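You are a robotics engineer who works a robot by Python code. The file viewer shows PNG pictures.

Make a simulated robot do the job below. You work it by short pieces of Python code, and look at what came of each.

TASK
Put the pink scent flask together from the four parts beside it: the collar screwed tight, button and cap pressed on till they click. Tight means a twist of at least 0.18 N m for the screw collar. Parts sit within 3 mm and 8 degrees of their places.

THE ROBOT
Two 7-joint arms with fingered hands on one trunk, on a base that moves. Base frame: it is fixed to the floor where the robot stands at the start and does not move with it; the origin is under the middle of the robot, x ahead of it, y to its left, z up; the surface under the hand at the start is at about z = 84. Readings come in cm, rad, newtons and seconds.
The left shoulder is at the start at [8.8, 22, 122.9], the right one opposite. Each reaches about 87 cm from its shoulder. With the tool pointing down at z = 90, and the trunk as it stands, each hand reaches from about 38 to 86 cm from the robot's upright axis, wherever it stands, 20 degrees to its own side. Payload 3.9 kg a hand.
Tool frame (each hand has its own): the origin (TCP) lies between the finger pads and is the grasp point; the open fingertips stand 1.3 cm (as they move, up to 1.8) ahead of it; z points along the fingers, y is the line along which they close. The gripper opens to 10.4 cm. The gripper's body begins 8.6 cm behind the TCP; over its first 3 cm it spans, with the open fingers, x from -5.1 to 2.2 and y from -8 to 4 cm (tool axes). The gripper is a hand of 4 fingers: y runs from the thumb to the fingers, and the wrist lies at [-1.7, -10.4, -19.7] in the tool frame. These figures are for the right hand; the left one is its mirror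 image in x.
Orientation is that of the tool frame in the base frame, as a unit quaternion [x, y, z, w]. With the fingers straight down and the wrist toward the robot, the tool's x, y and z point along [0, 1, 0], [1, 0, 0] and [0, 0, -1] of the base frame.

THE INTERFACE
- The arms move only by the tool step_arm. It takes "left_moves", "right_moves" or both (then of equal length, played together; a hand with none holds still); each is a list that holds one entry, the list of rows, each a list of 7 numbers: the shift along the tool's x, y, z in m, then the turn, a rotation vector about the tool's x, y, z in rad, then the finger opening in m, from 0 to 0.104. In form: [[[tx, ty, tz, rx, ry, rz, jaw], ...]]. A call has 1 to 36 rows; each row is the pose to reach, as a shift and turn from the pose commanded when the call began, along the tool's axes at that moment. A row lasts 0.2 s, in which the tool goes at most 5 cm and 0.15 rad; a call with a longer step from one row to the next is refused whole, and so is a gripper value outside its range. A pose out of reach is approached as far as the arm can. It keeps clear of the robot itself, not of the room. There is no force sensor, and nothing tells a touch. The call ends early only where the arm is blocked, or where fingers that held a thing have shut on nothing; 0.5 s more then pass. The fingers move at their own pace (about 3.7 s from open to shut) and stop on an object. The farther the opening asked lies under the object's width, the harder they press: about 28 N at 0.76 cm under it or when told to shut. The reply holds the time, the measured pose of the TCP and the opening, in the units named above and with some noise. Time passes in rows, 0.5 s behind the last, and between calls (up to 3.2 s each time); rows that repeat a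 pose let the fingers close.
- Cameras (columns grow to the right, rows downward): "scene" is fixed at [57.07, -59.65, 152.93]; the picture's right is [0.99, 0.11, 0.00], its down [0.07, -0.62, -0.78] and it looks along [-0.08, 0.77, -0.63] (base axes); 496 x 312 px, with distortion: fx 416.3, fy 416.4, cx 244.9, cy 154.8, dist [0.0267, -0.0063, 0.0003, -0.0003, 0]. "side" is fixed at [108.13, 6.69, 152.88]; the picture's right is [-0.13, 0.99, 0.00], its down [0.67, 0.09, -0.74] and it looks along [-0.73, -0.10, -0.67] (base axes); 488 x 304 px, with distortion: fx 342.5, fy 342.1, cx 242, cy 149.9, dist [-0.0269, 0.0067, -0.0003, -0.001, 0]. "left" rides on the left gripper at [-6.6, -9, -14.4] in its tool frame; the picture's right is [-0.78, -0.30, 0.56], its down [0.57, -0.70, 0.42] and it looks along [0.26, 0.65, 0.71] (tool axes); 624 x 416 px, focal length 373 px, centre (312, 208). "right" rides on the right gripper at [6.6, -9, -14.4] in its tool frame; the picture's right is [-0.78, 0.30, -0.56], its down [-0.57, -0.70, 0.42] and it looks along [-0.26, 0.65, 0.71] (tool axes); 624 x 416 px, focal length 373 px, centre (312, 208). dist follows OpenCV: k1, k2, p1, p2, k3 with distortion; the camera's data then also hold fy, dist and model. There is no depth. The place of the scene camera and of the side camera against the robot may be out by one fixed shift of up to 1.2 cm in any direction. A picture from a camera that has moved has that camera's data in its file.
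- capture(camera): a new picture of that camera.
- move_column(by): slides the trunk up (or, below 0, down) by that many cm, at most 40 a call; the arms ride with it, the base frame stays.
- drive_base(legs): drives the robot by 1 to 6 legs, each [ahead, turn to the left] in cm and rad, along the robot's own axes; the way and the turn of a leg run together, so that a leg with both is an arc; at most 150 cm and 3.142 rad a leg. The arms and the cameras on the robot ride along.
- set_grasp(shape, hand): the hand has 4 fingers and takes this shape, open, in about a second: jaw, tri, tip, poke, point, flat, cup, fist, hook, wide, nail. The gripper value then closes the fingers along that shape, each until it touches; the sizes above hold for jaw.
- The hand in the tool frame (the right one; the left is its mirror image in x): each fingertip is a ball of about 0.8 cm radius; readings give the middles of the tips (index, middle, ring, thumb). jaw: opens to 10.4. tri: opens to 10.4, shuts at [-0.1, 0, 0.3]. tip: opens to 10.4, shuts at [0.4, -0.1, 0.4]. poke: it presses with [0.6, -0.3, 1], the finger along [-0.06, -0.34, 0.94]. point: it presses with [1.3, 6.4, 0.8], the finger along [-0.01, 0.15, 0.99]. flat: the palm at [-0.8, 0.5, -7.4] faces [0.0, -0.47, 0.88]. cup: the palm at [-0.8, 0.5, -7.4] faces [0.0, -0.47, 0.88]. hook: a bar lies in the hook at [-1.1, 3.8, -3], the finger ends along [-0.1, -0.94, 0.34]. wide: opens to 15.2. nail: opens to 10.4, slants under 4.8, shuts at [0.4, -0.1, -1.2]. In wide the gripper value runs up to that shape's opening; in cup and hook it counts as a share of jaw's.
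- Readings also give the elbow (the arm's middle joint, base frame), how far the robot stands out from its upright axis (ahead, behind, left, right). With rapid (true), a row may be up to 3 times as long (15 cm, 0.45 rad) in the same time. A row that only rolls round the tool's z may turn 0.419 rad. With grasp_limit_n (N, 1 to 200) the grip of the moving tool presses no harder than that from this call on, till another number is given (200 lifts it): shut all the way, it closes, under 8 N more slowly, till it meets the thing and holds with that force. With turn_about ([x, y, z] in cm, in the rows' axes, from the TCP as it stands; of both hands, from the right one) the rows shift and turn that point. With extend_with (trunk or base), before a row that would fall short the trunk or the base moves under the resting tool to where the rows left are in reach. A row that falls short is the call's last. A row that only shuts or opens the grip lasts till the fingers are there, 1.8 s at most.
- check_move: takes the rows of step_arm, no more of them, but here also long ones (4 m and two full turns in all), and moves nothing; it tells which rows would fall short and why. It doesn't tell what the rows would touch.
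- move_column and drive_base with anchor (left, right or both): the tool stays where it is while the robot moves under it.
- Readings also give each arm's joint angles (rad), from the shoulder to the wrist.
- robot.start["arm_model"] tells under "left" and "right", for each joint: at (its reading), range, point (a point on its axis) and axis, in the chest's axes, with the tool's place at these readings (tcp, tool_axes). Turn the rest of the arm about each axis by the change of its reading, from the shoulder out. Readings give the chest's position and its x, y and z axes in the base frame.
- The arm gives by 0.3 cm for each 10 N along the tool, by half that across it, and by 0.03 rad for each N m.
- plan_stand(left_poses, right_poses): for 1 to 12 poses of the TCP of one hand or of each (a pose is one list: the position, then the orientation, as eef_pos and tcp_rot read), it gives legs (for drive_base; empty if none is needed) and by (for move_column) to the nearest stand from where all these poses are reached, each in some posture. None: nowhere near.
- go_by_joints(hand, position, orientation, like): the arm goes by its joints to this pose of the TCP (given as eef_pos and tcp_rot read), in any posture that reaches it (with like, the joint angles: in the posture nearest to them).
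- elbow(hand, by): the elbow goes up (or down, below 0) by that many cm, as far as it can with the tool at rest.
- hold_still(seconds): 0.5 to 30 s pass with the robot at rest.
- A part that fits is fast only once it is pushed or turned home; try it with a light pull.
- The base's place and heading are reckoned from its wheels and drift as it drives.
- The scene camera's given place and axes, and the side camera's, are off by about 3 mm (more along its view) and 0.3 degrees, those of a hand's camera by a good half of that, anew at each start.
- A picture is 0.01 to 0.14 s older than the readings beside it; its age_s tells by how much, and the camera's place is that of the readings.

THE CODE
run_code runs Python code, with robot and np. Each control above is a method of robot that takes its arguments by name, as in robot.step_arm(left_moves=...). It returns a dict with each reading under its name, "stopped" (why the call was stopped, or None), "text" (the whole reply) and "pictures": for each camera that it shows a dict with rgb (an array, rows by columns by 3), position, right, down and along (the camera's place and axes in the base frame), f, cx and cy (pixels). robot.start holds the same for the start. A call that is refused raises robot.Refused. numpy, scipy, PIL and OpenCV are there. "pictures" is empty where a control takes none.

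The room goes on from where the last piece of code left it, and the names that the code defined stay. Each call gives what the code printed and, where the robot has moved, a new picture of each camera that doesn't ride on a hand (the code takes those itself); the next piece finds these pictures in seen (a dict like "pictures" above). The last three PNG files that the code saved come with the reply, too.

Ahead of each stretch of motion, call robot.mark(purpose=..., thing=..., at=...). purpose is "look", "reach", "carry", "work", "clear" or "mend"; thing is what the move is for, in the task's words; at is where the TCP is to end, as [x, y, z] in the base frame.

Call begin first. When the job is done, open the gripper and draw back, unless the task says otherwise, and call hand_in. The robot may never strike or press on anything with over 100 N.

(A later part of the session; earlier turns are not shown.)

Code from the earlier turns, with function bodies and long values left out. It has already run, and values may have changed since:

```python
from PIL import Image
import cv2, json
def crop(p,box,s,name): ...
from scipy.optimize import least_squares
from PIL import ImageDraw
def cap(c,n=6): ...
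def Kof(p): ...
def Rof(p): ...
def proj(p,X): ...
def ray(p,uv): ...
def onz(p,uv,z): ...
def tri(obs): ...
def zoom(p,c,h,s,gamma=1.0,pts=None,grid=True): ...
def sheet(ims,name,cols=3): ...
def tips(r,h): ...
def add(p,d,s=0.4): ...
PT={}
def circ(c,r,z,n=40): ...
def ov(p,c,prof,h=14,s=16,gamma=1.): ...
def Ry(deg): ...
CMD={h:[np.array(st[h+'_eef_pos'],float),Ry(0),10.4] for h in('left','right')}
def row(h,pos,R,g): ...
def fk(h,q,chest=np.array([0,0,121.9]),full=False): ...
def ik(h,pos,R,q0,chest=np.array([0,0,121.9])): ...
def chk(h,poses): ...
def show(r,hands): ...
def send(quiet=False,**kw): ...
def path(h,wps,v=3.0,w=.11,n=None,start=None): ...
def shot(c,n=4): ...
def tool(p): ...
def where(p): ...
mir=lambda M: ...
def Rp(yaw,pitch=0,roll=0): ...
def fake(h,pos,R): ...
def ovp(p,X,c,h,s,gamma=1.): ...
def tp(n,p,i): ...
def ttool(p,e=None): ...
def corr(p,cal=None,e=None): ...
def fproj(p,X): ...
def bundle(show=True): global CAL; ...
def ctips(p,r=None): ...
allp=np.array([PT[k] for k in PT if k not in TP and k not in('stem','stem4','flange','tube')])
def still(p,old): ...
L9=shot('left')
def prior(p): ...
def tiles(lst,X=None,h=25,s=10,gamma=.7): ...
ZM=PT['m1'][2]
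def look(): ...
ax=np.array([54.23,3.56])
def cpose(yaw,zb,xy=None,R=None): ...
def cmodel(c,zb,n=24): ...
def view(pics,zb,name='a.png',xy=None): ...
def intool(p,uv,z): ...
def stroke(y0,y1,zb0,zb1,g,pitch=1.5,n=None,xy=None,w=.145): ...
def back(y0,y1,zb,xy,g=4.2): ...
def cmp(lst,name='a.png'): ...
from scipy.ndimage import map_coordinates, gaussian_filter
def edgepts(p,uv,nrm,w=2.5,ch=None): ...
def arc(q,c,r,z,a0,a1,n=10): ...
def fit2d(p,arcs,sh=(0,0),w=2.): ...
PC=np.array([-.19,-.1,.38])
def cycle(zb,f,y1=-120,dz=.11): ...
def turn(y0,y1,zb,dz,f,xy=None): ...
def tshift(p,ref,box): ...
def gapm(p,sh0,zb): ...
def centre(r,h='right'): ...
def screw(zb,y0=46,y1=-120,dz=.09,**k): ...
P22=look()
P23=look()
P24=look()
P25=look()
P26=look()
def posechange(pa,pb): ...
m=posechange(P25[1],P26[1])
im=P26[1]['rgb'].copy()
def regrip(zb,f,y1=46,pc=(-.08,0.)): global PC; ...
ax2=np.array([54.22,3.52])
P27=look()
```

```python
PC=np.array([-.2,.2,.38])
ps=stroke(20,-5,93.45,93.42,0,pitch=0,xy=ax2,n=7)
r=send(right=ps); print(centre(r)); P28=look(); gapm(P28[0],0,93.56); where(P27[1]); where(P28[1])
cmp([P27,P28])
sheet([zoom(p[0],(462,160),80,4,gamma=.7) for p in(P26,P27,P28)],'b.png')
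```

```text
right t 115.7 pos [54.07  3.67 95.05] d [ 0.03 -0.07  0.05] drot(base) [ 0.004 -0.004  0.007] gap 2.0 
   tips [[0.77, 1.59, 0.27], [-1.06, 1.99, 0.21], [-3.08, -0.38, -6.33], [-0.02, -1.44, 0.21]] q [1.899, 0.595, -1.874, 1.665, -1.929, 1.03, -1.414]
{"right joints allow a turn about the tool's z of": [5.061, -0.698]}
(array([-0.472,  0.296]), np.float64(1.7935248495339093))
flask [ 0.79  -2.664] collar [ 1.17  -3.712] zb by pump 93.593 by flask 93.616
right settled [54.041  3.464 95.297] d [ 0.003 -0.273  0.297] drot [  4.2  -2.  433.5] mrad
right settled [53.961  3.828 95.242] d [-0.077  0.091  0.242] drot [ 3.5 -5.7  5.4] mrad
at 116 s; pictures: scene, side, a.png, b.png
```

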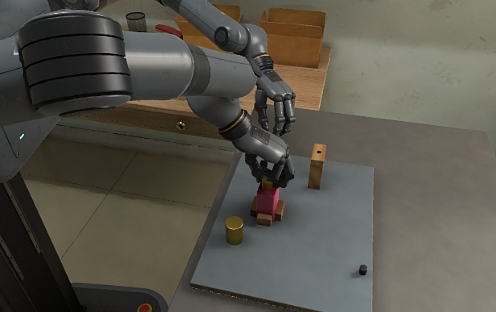

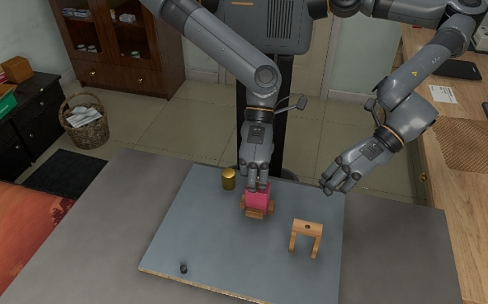

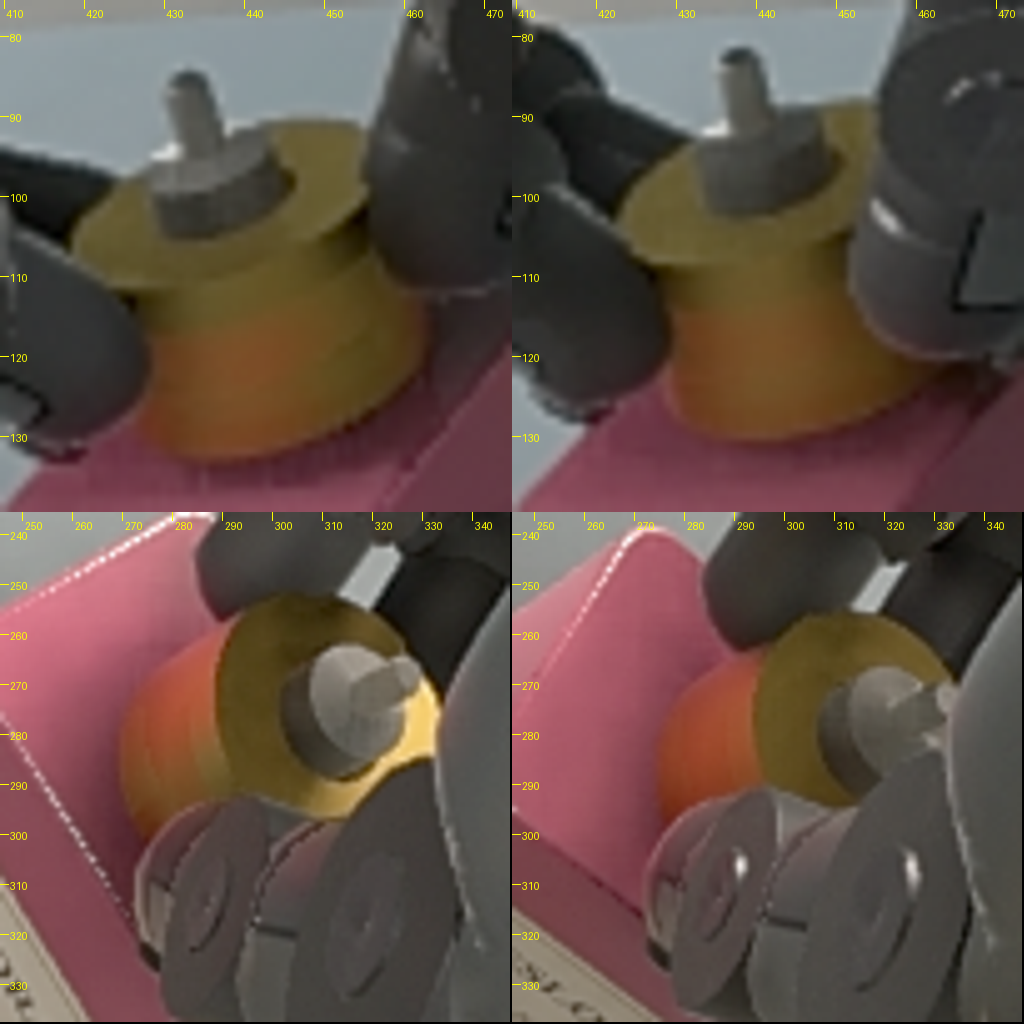

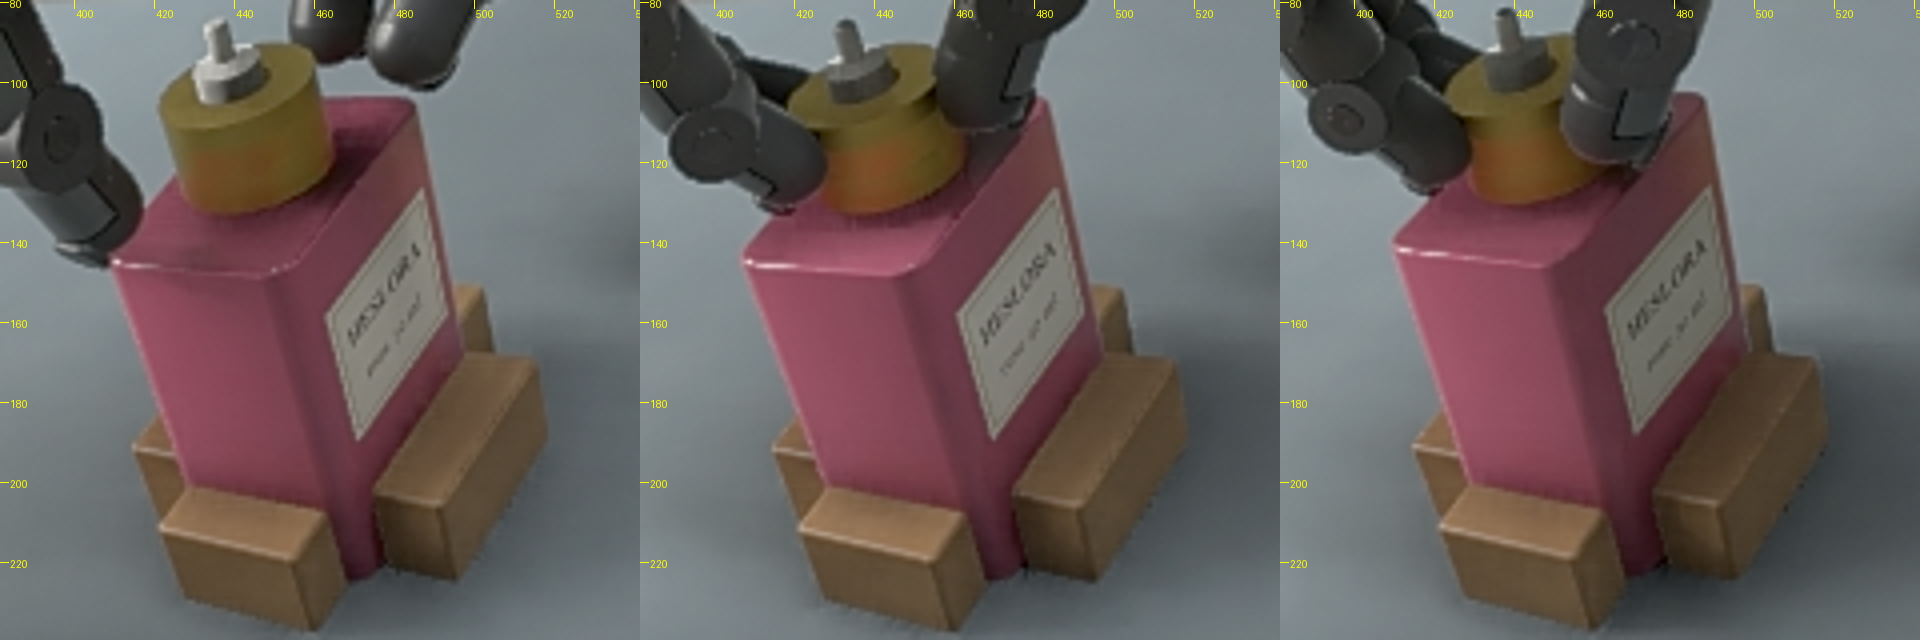

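```python
Ra=prior(shot('right',12))
r=send(right=[(CMD['right'][0],CMD['right'][1],3.6)])
P29=look(); Rb=prior(shot('right',12))
m=posechange(Ra,Rb); where(Rb); gapm(P29[0],0,93.56)
im=Rb['rgb'].copy(); im[m]=[0,255,0]
Image.fromarray(np.hstack([Ra['rgb'],im])).save('b.png')
def hp(p,c,h=36,s=8):
    g=p['fl'][...,:2].mean(2); d=(gaussian_filter(g,.6)-gaussian_filter(g,3))/gaussian_filter(g,3)
    q={'rgb':np.repeat(np.clip(128+d*2500,0,255).astype(np.uint8)[...,None],3,2)}; return zoom(q,c,h,s)
sheet([hp(p,(303,280)) for p in(P22[1],P24[1],P26[1],P27[1],Ra,Rb)],'a.png')
```

```text
right t 117.2 pos [54.04  3.66 95.04] d [ 0.   -0.08  0.04] drot(base) [ 0.001 -0.002 -0.002] gap 3.61 
   tips [[0.96, 2.62, 0.39], [-1.04, 2.57, 0.43], [-3.01, -0.7, -5.48], [0.01, -2.77, 0.26]] q [1.897, 0.593, -1.876, 1.662, -1.927, 1.033, -1.41]
{"right joints allow a turn about the tool's z of": [5.061, -0.698]}
shift in tool [-0.132 -0.113 -0.429] turn in tool, mrad [ 10.072 -12.639   6.242] rms 22.869661006884062 7.07946750483114 20471
right settled [53.992  3.566 95.02 ] d [-0.047 -0.171  0.02 ] drot [ 1.4 -2.5 -2. ] mrad
flask [0.1   0.244] collar [ 0.67  -1.223] zb by pump 93.612 by flask 93.666
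at 117 s; pictures: scene, side, b.png, a.png
```

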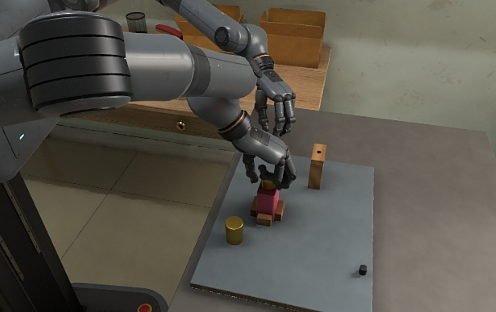

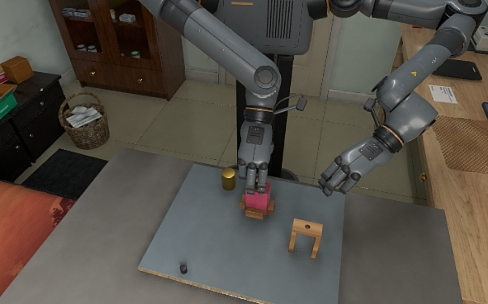

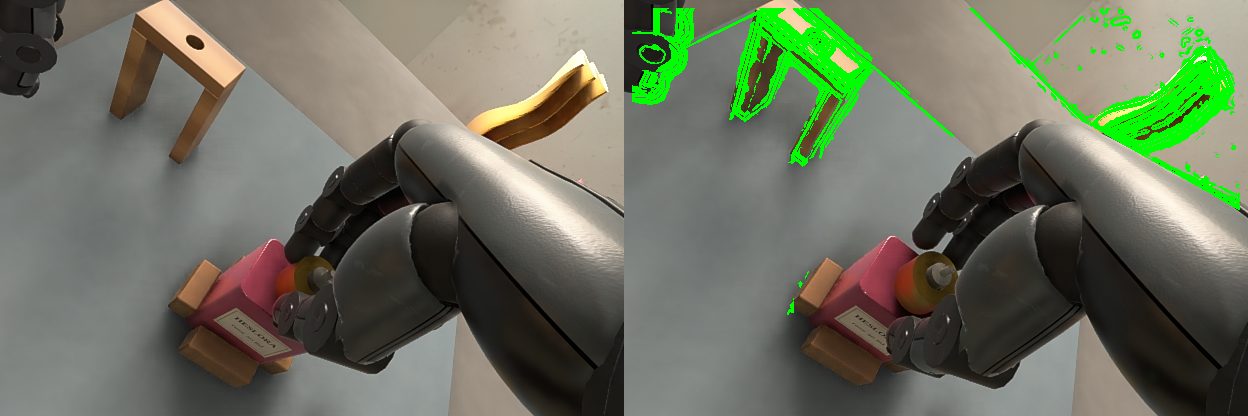

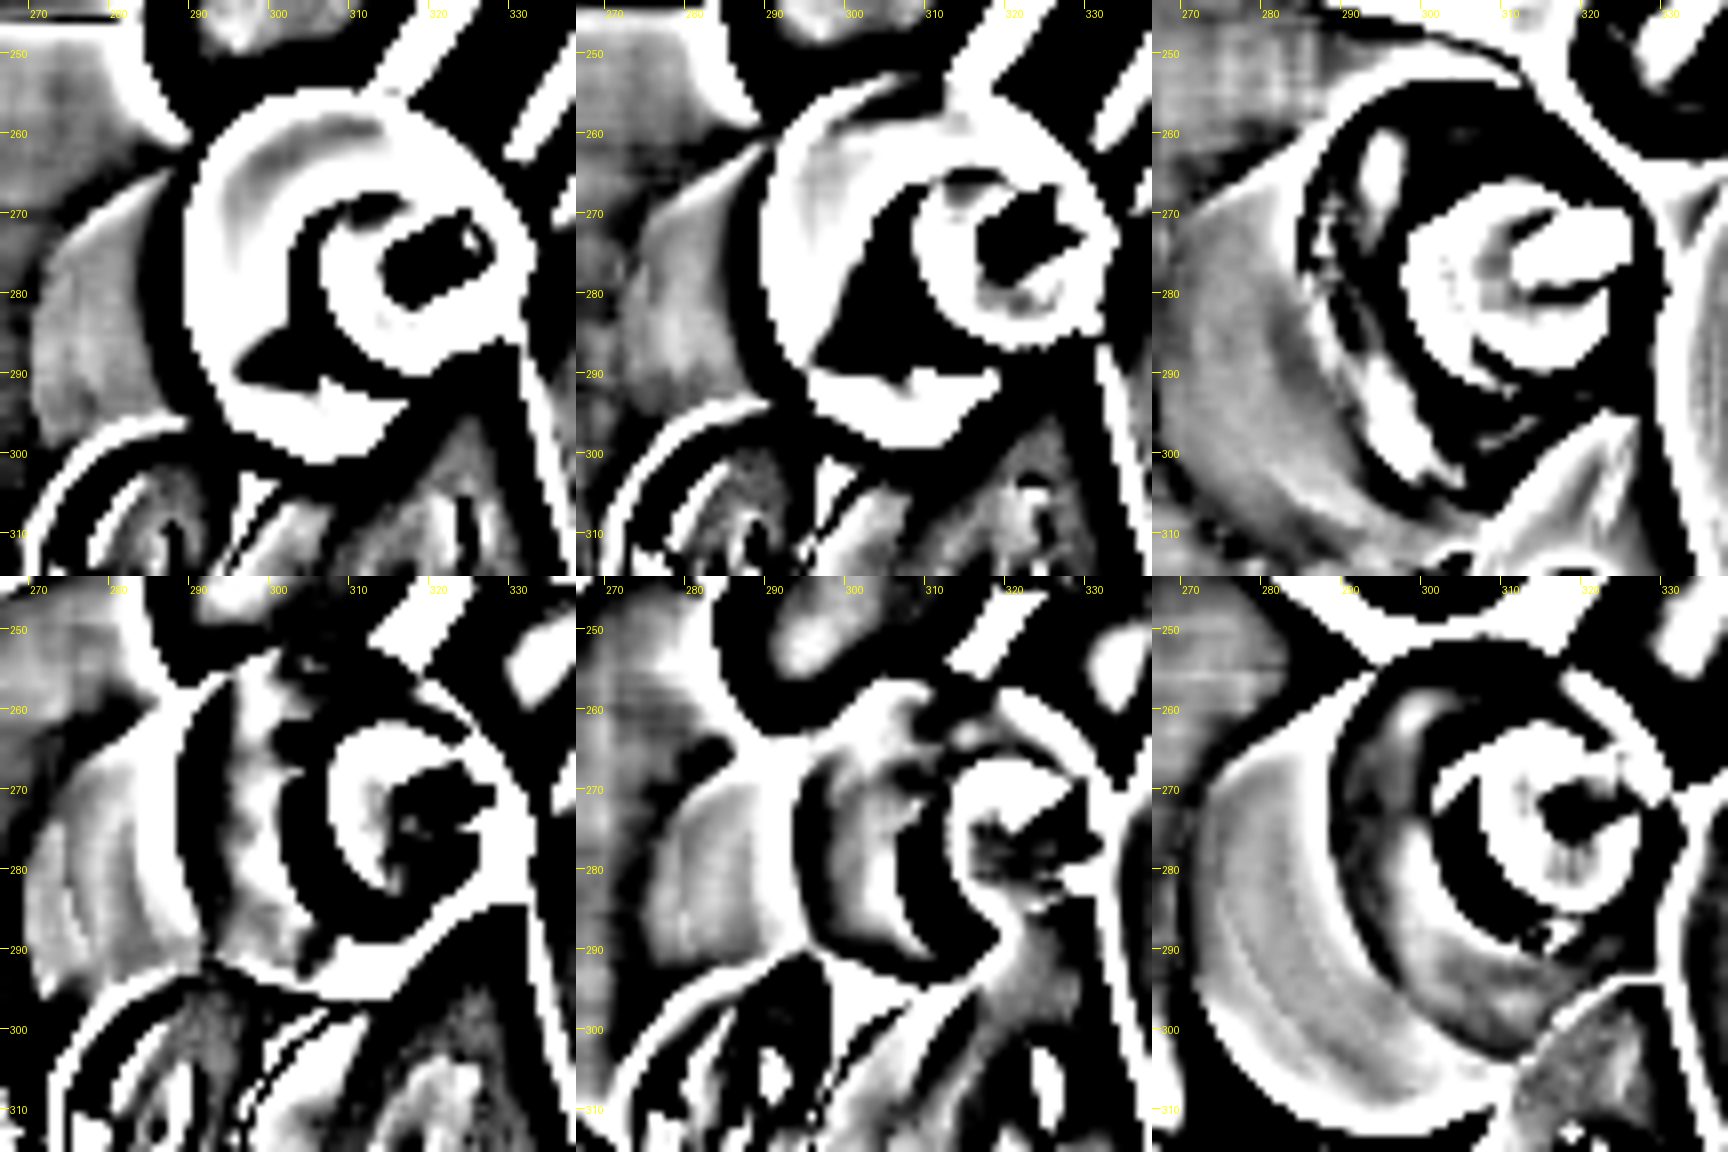

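```python
print(intool(Rb,(311,277),-.4))
PC=np.array([.08,.15,.38]); p,R=cpose(0,93.5,ax2,Ry(-5))
r=send(right=[(p,R,3.2),(p,R,2.8),(p,R,0),(p,R,0)],grasp_limit_n=40); c,rad=centre(r); print(c,rad)
P30=look()
PC=np.array([np.clip(c[0],-.2,.08),c[1]-.05,.38])
ps=stroke(-5,-43,93.42,93.40,0,pitch=0,xy=ax2,n=7)
r=send(right=ps); print(centre(r)); P31=look(); gapm(P31[0],0,93.56); where(P31[1])
cmp([P29,P30,P31])
sheet([zoom(p[0],(462,160),80,4,gamma=.7) for p in(P29,P30,P31)],'b.png')
```

```text
[-0.067  0.208 -0.4  ]
right t 118.7 pos [54.04  3.41 95.16] d [-0.02 -0.04  0.08] drot(base) [ 0.001 -0.002 -0.002] gap 2.29 
   tips [[0.89, 2.05, 0.37], [-1.06, 1.71, 0.14], [-3.06, -0.61, -6.19], [-0.1, -1.53, 0.04]] q [1.901, 0.604, -1.878, 1.674, -1.929, 1.031, -1.408]
{"right joints allow a turn about the tool's z of": [5.061, -0.698]}
[0.187 0.317] 1.8696240895678415
right t 120.6 pos [53.82  3.55 95.02] d [-0.15 -0.09  0.04] drot(base) [0.004 0.002 0.003] gap 2.05 
   tips [[0.85, 2.01, 0.44], [-1.15, 1.6, 0.17], [-3.02, -0.42, -6.39], [-0.3, -1.38, 0.08]] q [1.869, 0.398, -1.836, 1.414, -1.728, 1.419, -0.997]
{"right joints allow a turn about the tool's z of": [4.363, -1.396]}
(array([0.147, 0.359]), np.float64(1.7950092557710835))
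flask [ 1.073 -1.658] collar [ 1.678 -2.792] zb by pump 93.597 by flask 93.626
right settled [53.823  3.411 95.213] d [-0.147 -0.233  0.233] drot [0.5 0.6 2.3] mrad
at 121 s; pictures: scene, side, a.png, b.png
```

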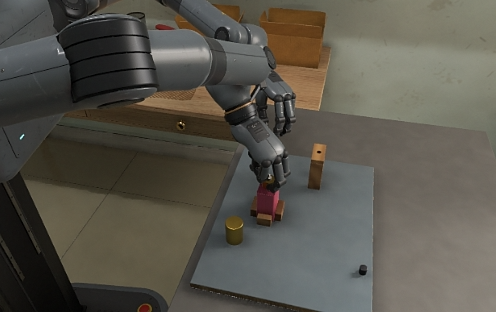

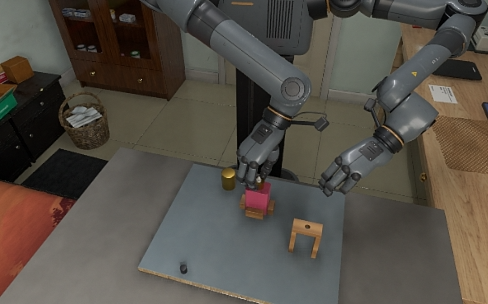

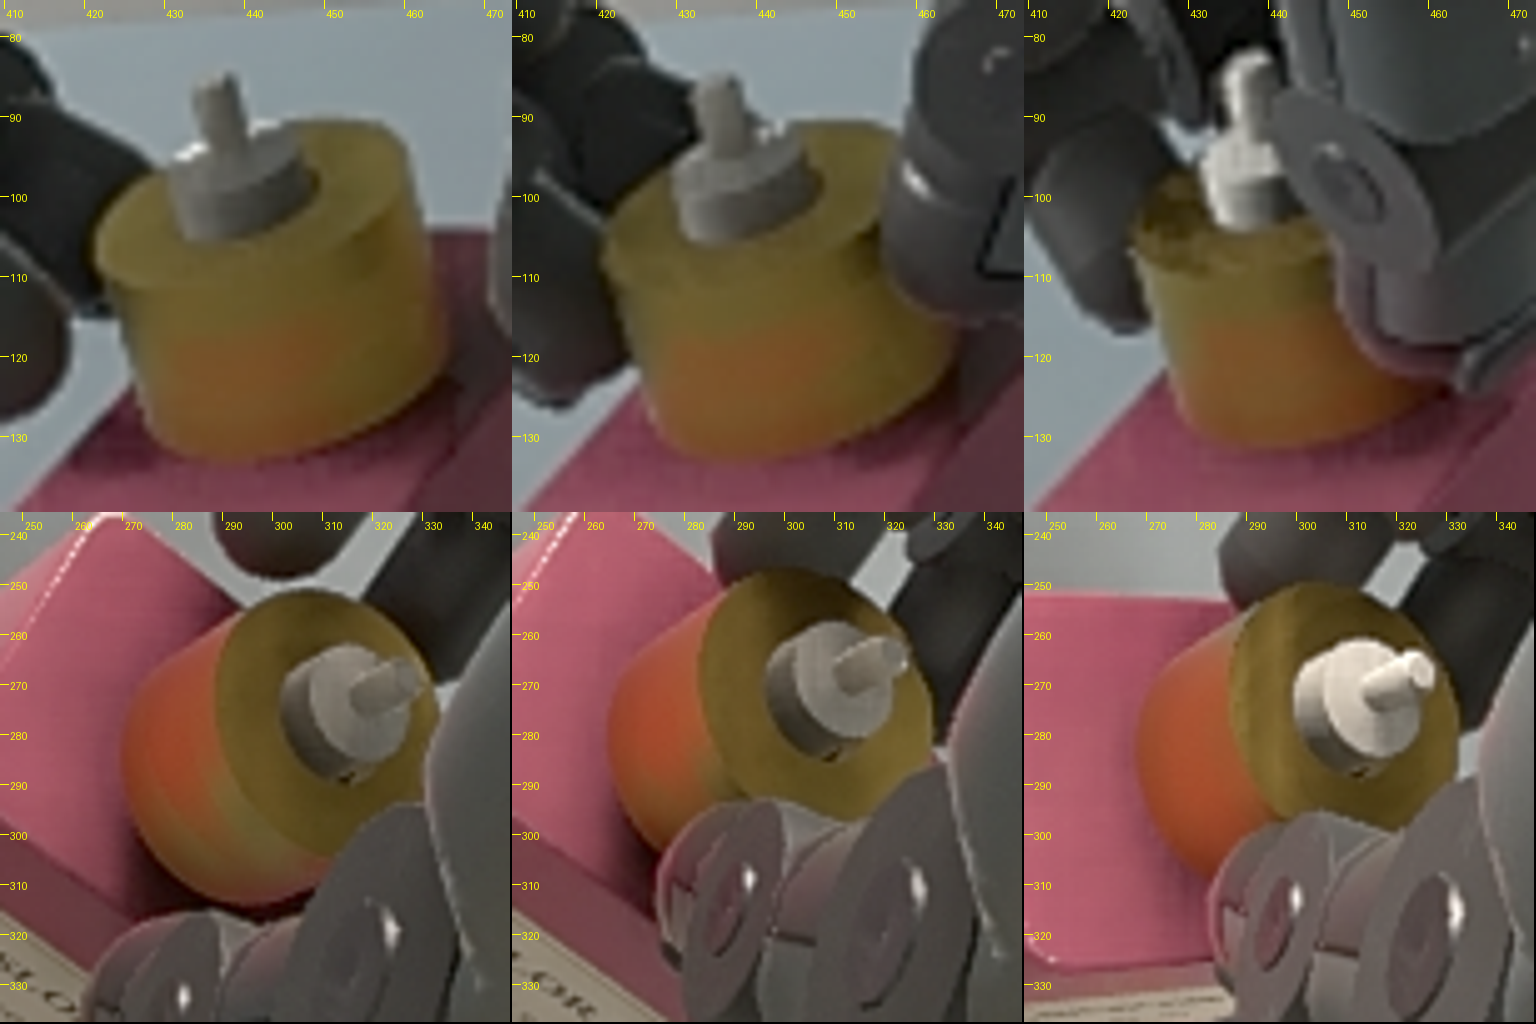

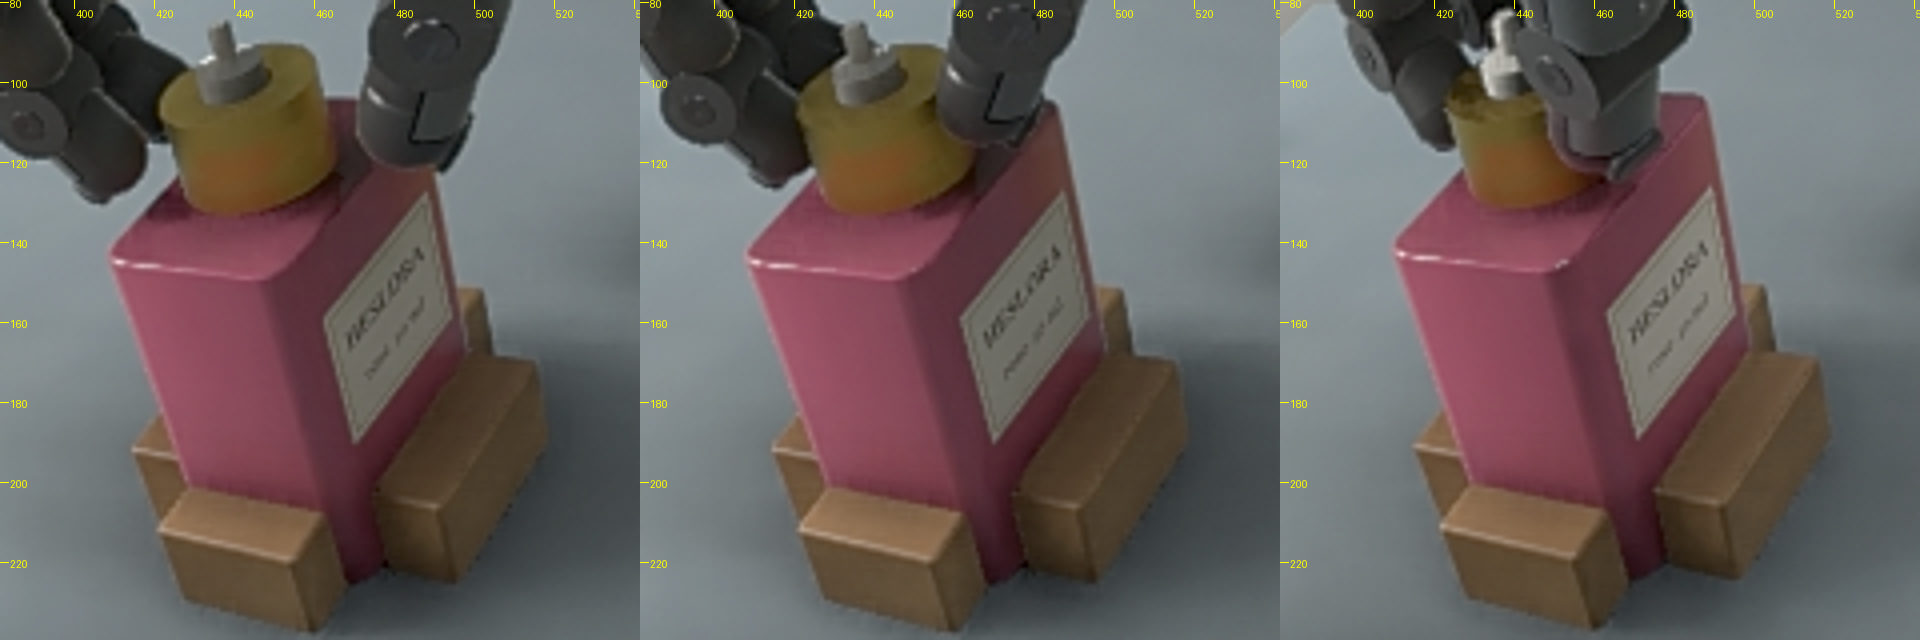

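```python
Rc_=prior(shot('right',12))
robot.mark(purpose='clear',thing='collar',at=[float(CMD['right'][0][0]),float(CMD['right'][0][1]),100.])
r=send(right=[(CMD['right'][0],CMD['right'][1],3.8)])
P32=look(); Rd=prior(shot('right',12)); where(Rd); gapm(P32[0],0,93.56)
def track(pa,pb):
    qa=corr(pa); g=lambda p: cv2.cvtColor(p['rgb'],cv2.COLOR_RGB2GRAY)
    ga,gb=g(pa),g(pb); gb=np.clip(gb*(np.median(ga)/np.median(gb)),0,255).astype(np.uint8)
    hand=np.ones(ga.shape,np.uint8); cv2.fillPoly(hand,[np.array([[624,205],[420,105],[320,140],[245,225],[225,300],[245,416],[624,416]])],0)
    c=cv2.goodFeaturesToTrack(ga,60,.01,12,mask=hand); d,ok,_=cv2.calcOpticalFlowPyrLK(ga,gb,c,None,winSize=(13,13),maxLevel=1)
    im=Image.fromarray(pa['rgb']).resize((1248,832)); dr=ImageDraw.Draw(im)
    for i,(a,b) in enumerate(zip(c[:,0],d[:,0])):
        dr.line([tuple(2*a),tuple(2*a+15*(b-a))],fill=(0,255,0)); dr.text(tuple(2*a),str(i),fill=(255,255,0))
    return c[:,0],d[:,0],im
c1,d1,im=track(Ra,Rb); im.save('a.png'); c2,d2,im=track(Rc_,Rd); im.save('b.png')
```

```text
right t 122.0 pos [53.89  3.68 94.88] d [-0.08  0.04 -0.1 ] drot(base) [ 0.005  0.002 -0.002] gap 3.79 
   tips [[0.94, 2.68, 0.35], [-1.07, 2.74, 0.41], [-3.05, -0.68, -5.49], [-0.02, -2.73, 0.35]] q [1.868, 0.396, -1.836, 1.408, -1.724, 1.421, -0.993]
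{"right joints allow a turn about the tool's z of": [4.363, -1.396]}
right settled [53.838  3.55  95.063] d [-0.132 -0.094  0.083] drot [ 4.4  4.4 -1.5] mrad
flask [ 0.199 -0.285] collar [ 1.429 -1.653] zb by pump 93.596 by flask 93.641
at 122 s; pictures: scene, side, a.png, b.png
```

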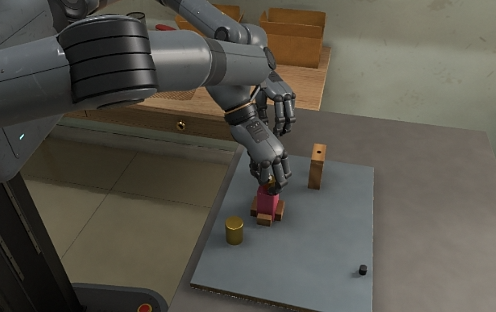

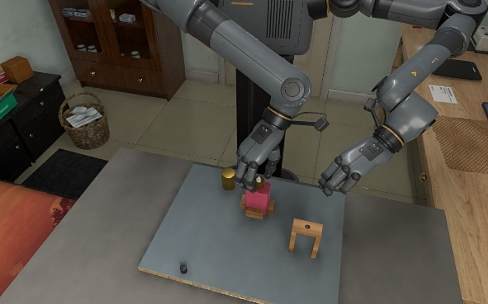

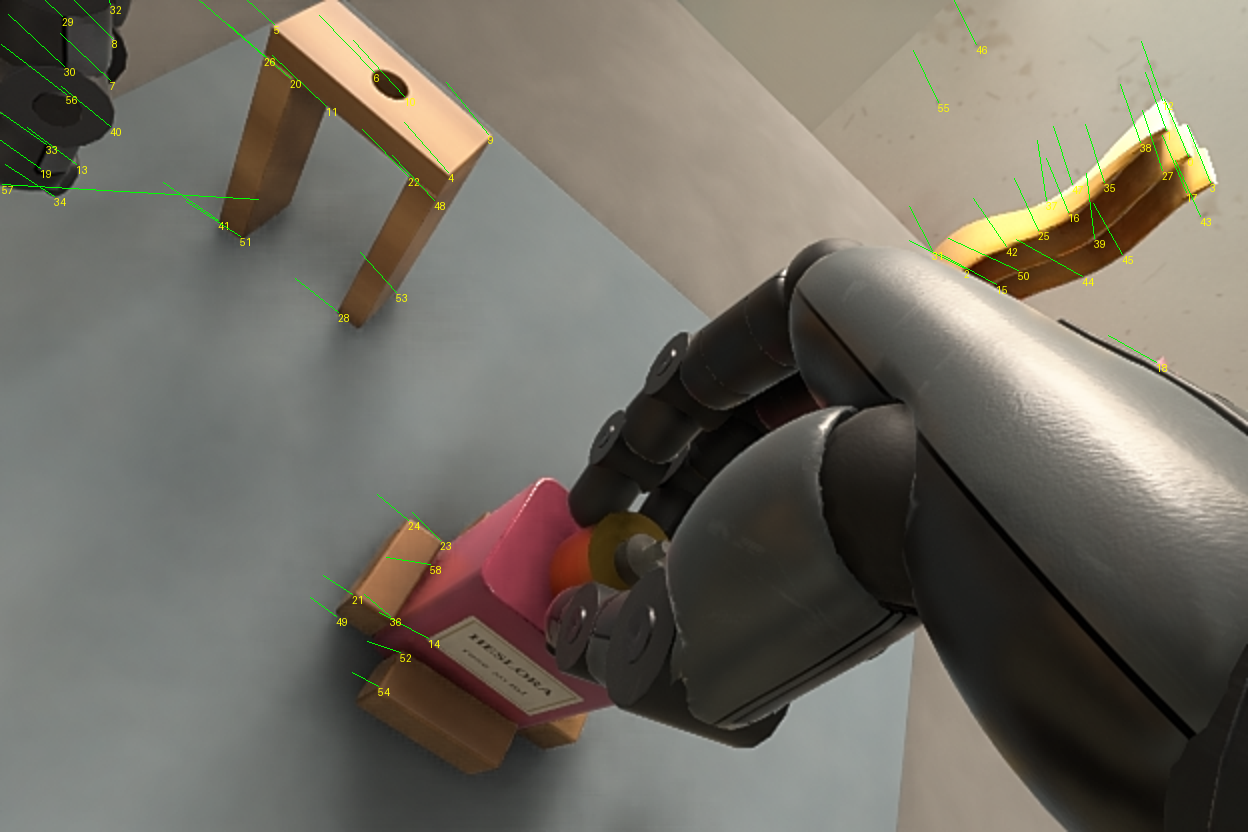

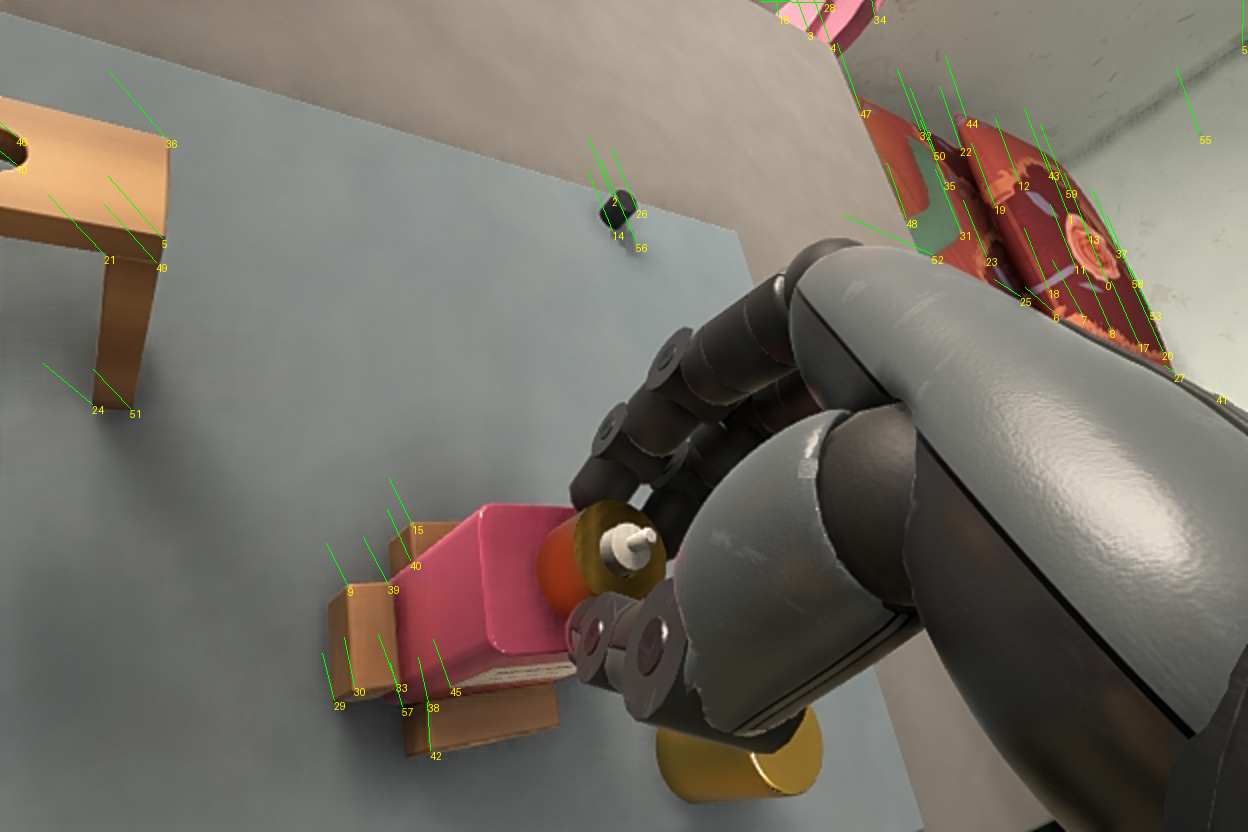

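```python
def solve_sb(p,c,d,zs,far):
    q=corr(p); idx=list(zs)+list(far)
    X=np.array([onz(q,c[i],z) for i,z in zs.items()]+[q['position']+ray(q,c[i])*t for i,t in far.items()])
    s=least_squares(lambda e:(fproj(corr(p,e=e),X)-d[idx]).ravel(),np.zeros(6),loss='soft_l1',f_scale=.2)
    R=ttool(p)[1]; sd=np.sqrt(np.diag(np.linalg.inv(s.jac.T@s.jac)))*np.std(s.fun)
    print('base shift',s.x[:3],'rot',s.x[3:]*1000,'tool shift',R.inv().apply(s.x[:3]),'rot',R.inv().apply(s.x[3:])*1000,'sd',sd[:3],sd[3:]*1000,np.std(s.fun)); return s.x
e1=solve_sb(Ra,c1,d1,{5:94.45,6:94.45,0:94.45,9:94.45,4:94.45,41:85.6,51:85.6,28:85.6,24:87.2,21:87.2,49:85.6,54:87.2},{55:180,46:180,2:100,3:100,17:100,43:180})
e2=solve_sb(Rc_,c2,d2,{36:94.45,5:94.45,21:93.4,24:85.6,51:85.6,2:87.1,26:87.1,14:85.6,15:87.2,9:87.2,29:85.6,42:87.2},{44:170,12:170,19:170,0:170,13:170,55:250,31:170,11:170,8:170,50:170})
```

```text
base shift [ 0.004 -0.147 -0.107] rot [-1.217  1.848 -8.054] tool shift [-0.147  0.015  0.106] rot [ 1.709 -1.401  8.055] sd [0.019 0.013 0.029] [1.268 1.027 0.452] 0.44297197259896554
base shift [-0.162 -0.05  -0.102] rot [ 0.346  4.161 -8.865] tool shift [-0.147 -0.084  0.102] rot [ 3.279 -2.556  8.873] sd [0.006 0.003 0.009] [0.18  0.52  0.126] 0.12802121513725298
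at 122 s; pictures: none, as the robot has not moved
```

```python
bu=PT['button'].copy(); RB=Rp(12,3); PB=np.array([-.15,.15,.37])
gb=np.array([bu[0],bu[1],ZM+1.0])-RB.apply(PB)
g0=CMD['right'][0].copy()
ps=path('right',[(g0+[0,0,3.8],Ry(-40),3.8),(g0+[7,-5,4],Rp(-18,1),3.4),(gb+[-.5,.3,4],RB,2.8),(gb+[0,0,.5],RB,2.8)],n=18)
a=robot.check_move(right_moves=[[row('right',*p) for p in ps]]); assert 'every row' in a['text'],a['text']
robot.mark(purpose='reach',thing='button',at=[float(v) for v in gb])
r=send(right=ps); P33=look()
def bmodel(c,zb,n=20): return np.vstack([circ(c,.69,zb,n),circ(c,.69,zb+1.4,n)])
XX=np.vstack([allp,ctips(P33[1]),bmodel(bu,ZM)]); c=bu
l,rr,s,d=P33
sheet([ovp(rr,XX,c,50,6,.6),ovp(l,XX,c,30,10,.7),ovp(s,XX,c,25,12,.7),ovp(d,XX,c,25,12,.7)],'a.png',2)
XX=np.vstack([cmodel(ax,93.59),circ(ax,.55,95.85,16),circ(ax,.17,96.73,8)]); c=np.r_[ax,95]
sheet([ovp(l,XX,c,35,8,.7),ovp(s,XX,c,20,14,.7),ovp(d,XX,c,20,14,.7)],'b.png')
```

```text
right t 125.9 pos [ 72.92 -10.2   87.33] d [-0.05 -0.11 -0.16] drot(base) [ 0.006  0.002 -0.002] gap 2.9 
   tips [[0.9, 2.21, 0.35], [-1.1, 2.21, 0.38], [-3.06, -0.64, -5.35], [0.0, -2.24, 0.37]] q [1.442, 0.696, -1.777, 0.976, -1.635, 0.489, -2.576]
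{"right joints allow a turn about the tool's z of": [1.396, 0.0]}
at 126 s; pictures: scene, side, a.png, b.png
```

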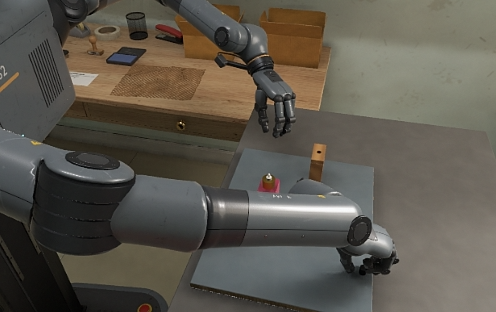

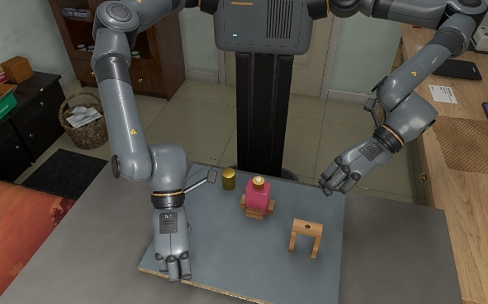

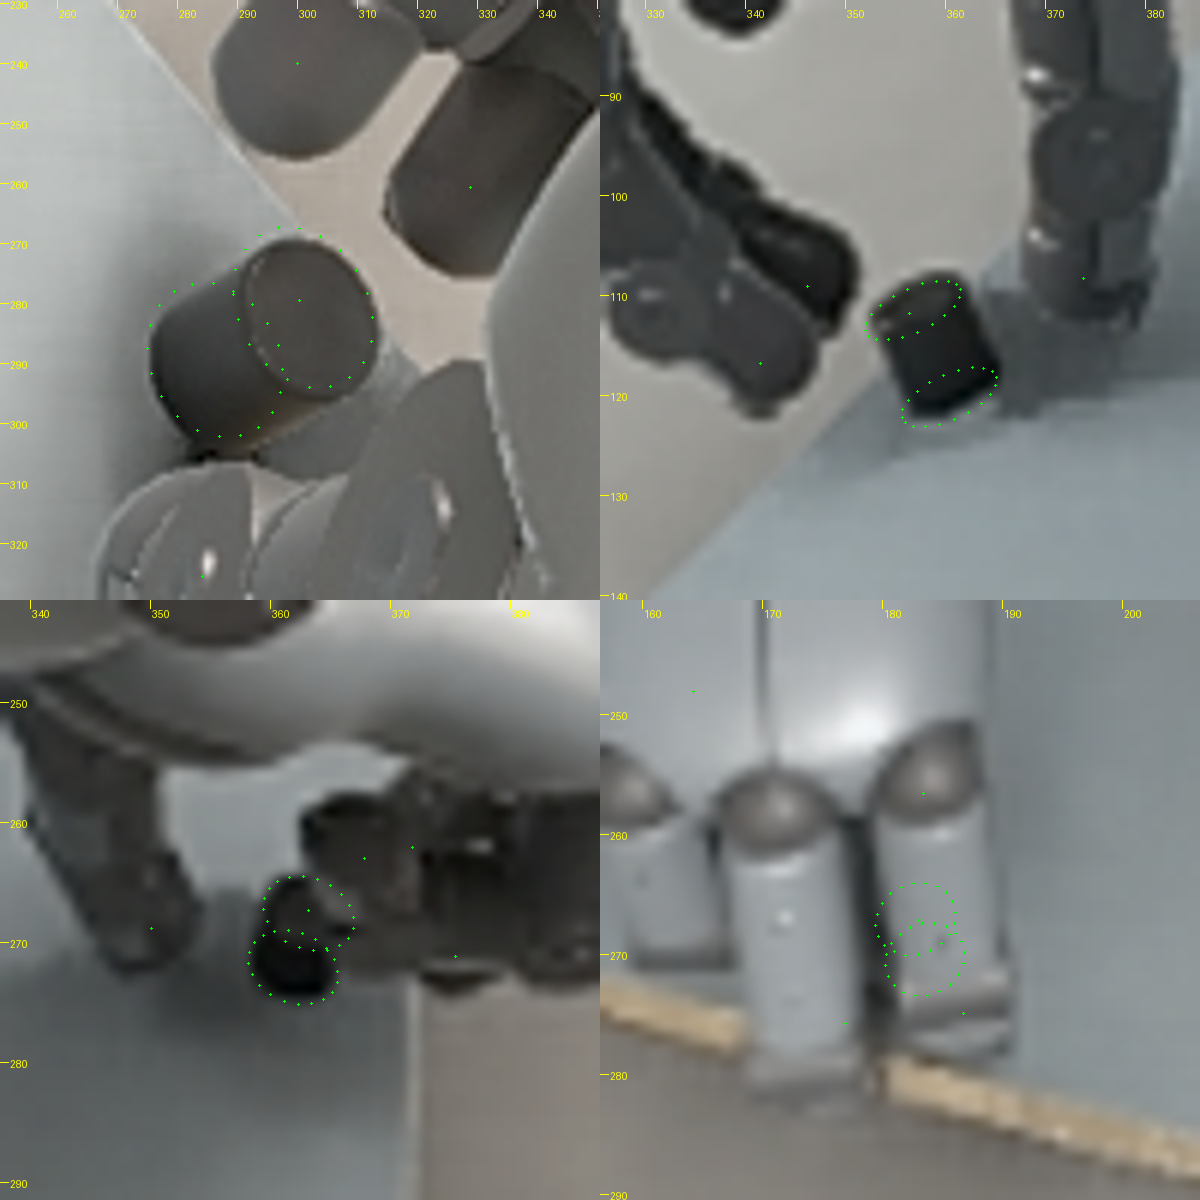

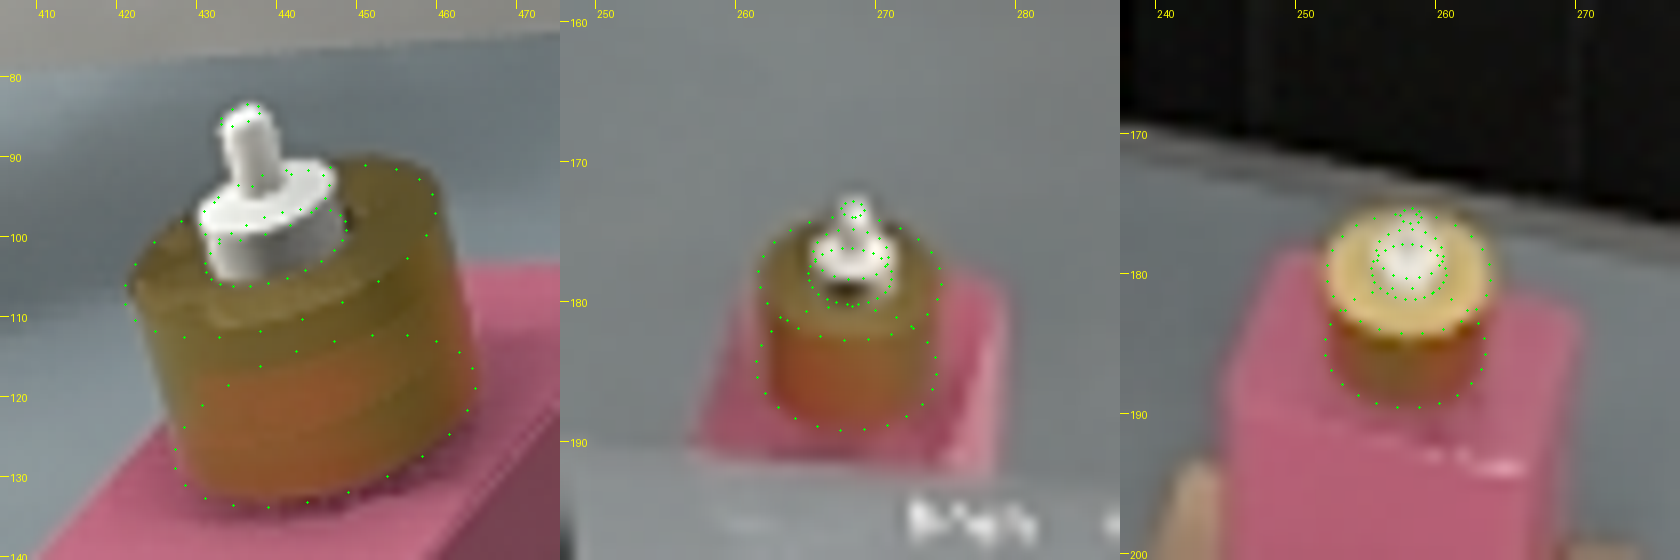

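```python
a,Rt=ttool(P33[1]); b=intool(P33[1],(301.5,281.3),a[2]-87.08); print(a,b)
d=Rt.apply(b); dz=(ZM+1.0+.36)-a[2]
corrxy=(d-RB.apply(PB))[:2]; print(corrxy,dz)
assert np.abs(corrxy).max()<.3
gb2=CMD['right'][0]+np.r_[corrxy,dz]
r=send(right=[(gb2,RB,2.0),(gb2,RB,1.4),(gb2,RB,0),(gb2,RB,0)],grasp_limit_n=10); print(centre(r))
P34=look(); l,rr,s,d=P34
XX=np.vstack([ctips(rr),bmodel(bu,ZM)]); c=bu
sheet([ovp(rr,XX,c,50,6,.6),ovp(l,XX,c,30,10,.7),ovp(s,XX,c,25,12,.7)],'a.png',3)
```

```text
[ 72.888 -10.241  87.439] [-0.014  0.184  0.359]
[0.004 0.141] -0.45456697867773244
right t 129.0 pos [ 72.91 -10.08  87.04] d [-0.06 -0.14  0.01] drot(base) [ 0.006 -0.001 -0.002] gap 0.76 
   tips [[0.66, 0.7, 0.41], [-1.12, 1.23, 0.32], [-3.11, -0.7, -5.99], [-0.03, -1.35, 0.19]] q [1.438, 0.686, -1.778, 0.967, -1.641, 0.483, -2.571]
{"right joints allow a turn about the tool's z of": [1.396, 0.0]}
(array([-0.529, -0.041]), np.float64(1.4012737370490442))
at 129 s; pictures: scene, side, a.png
```

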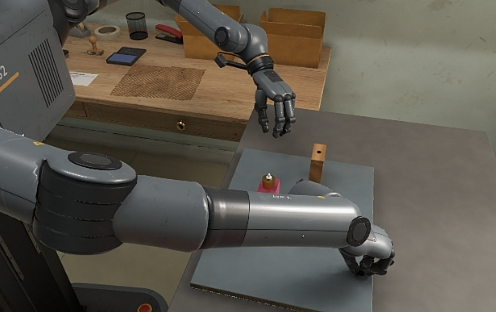

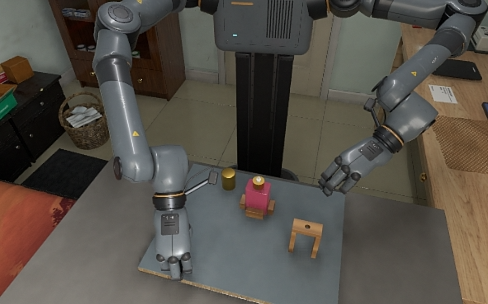

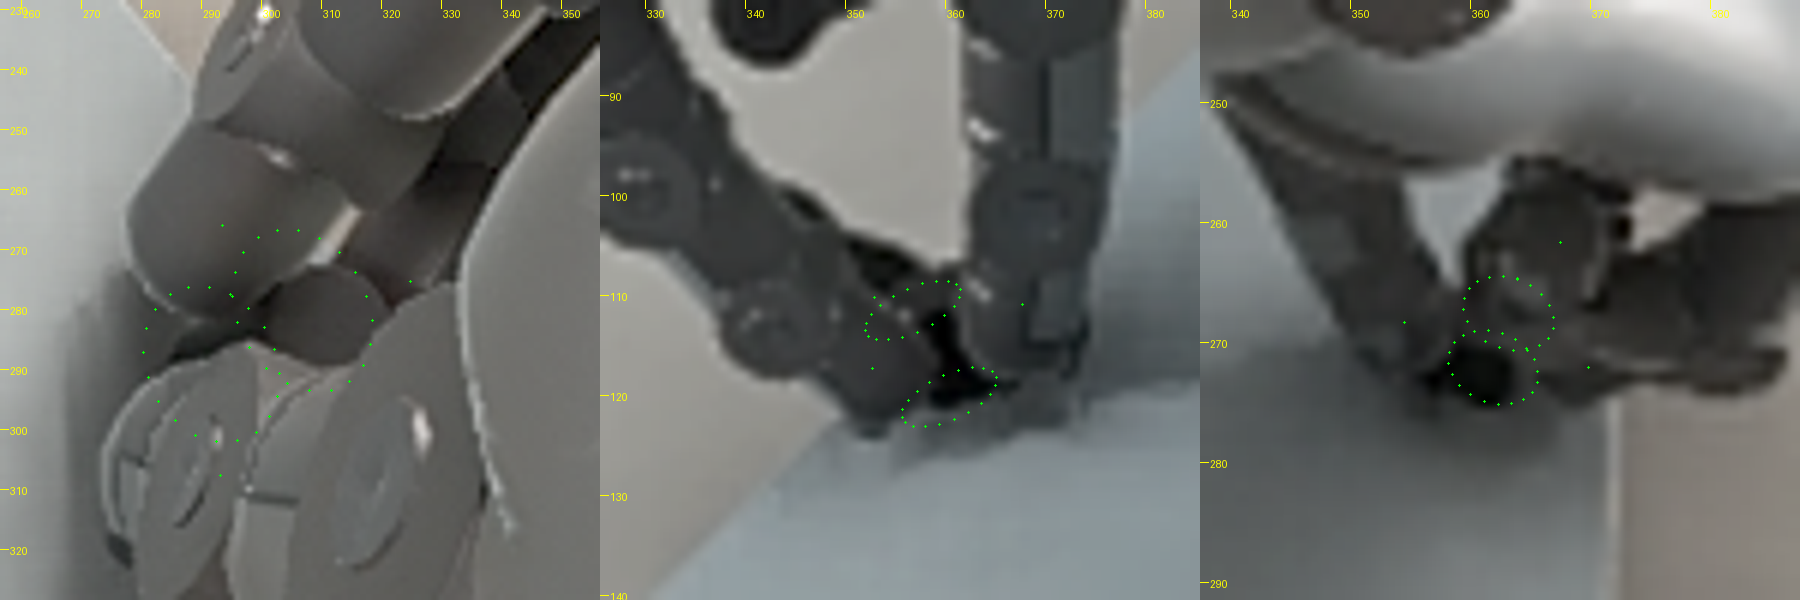

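```python
rr=prior(shot('right',10)); a,Rt=ttool(rr)
for uv in [(310.3,286),(309,286)]: print(intool(rr,uv,-.1))
def tmodel(p,c,r,zs,tilt=(0,0)):
    a,R=ttool(p); out=[]
    for z in zs:
        X=circ((c[0]+tilt[0]*(z-.37),c[1]+tilt[1]*(z-.37)),r,z,24); out.append(a+R.apply(X))
    return np.vstack(out)
ims=[zoom(rr,(303,283),36,12,gamma=.45),zoom(rr,(303,283),36,12,gamma=.45,pts=proj(corr(rr),np.vstack([ctips(rr),tmodel(rr,(-.3,-.12),.69,(-.06,1.35),(0,-.05))])))]
sheet(ims,'a.png')
```

```text
[-0.335 -0.045 -0.1  ]
[-0.27  -0.085 -0.1  ]
at 129 s; pictures: a.png
```

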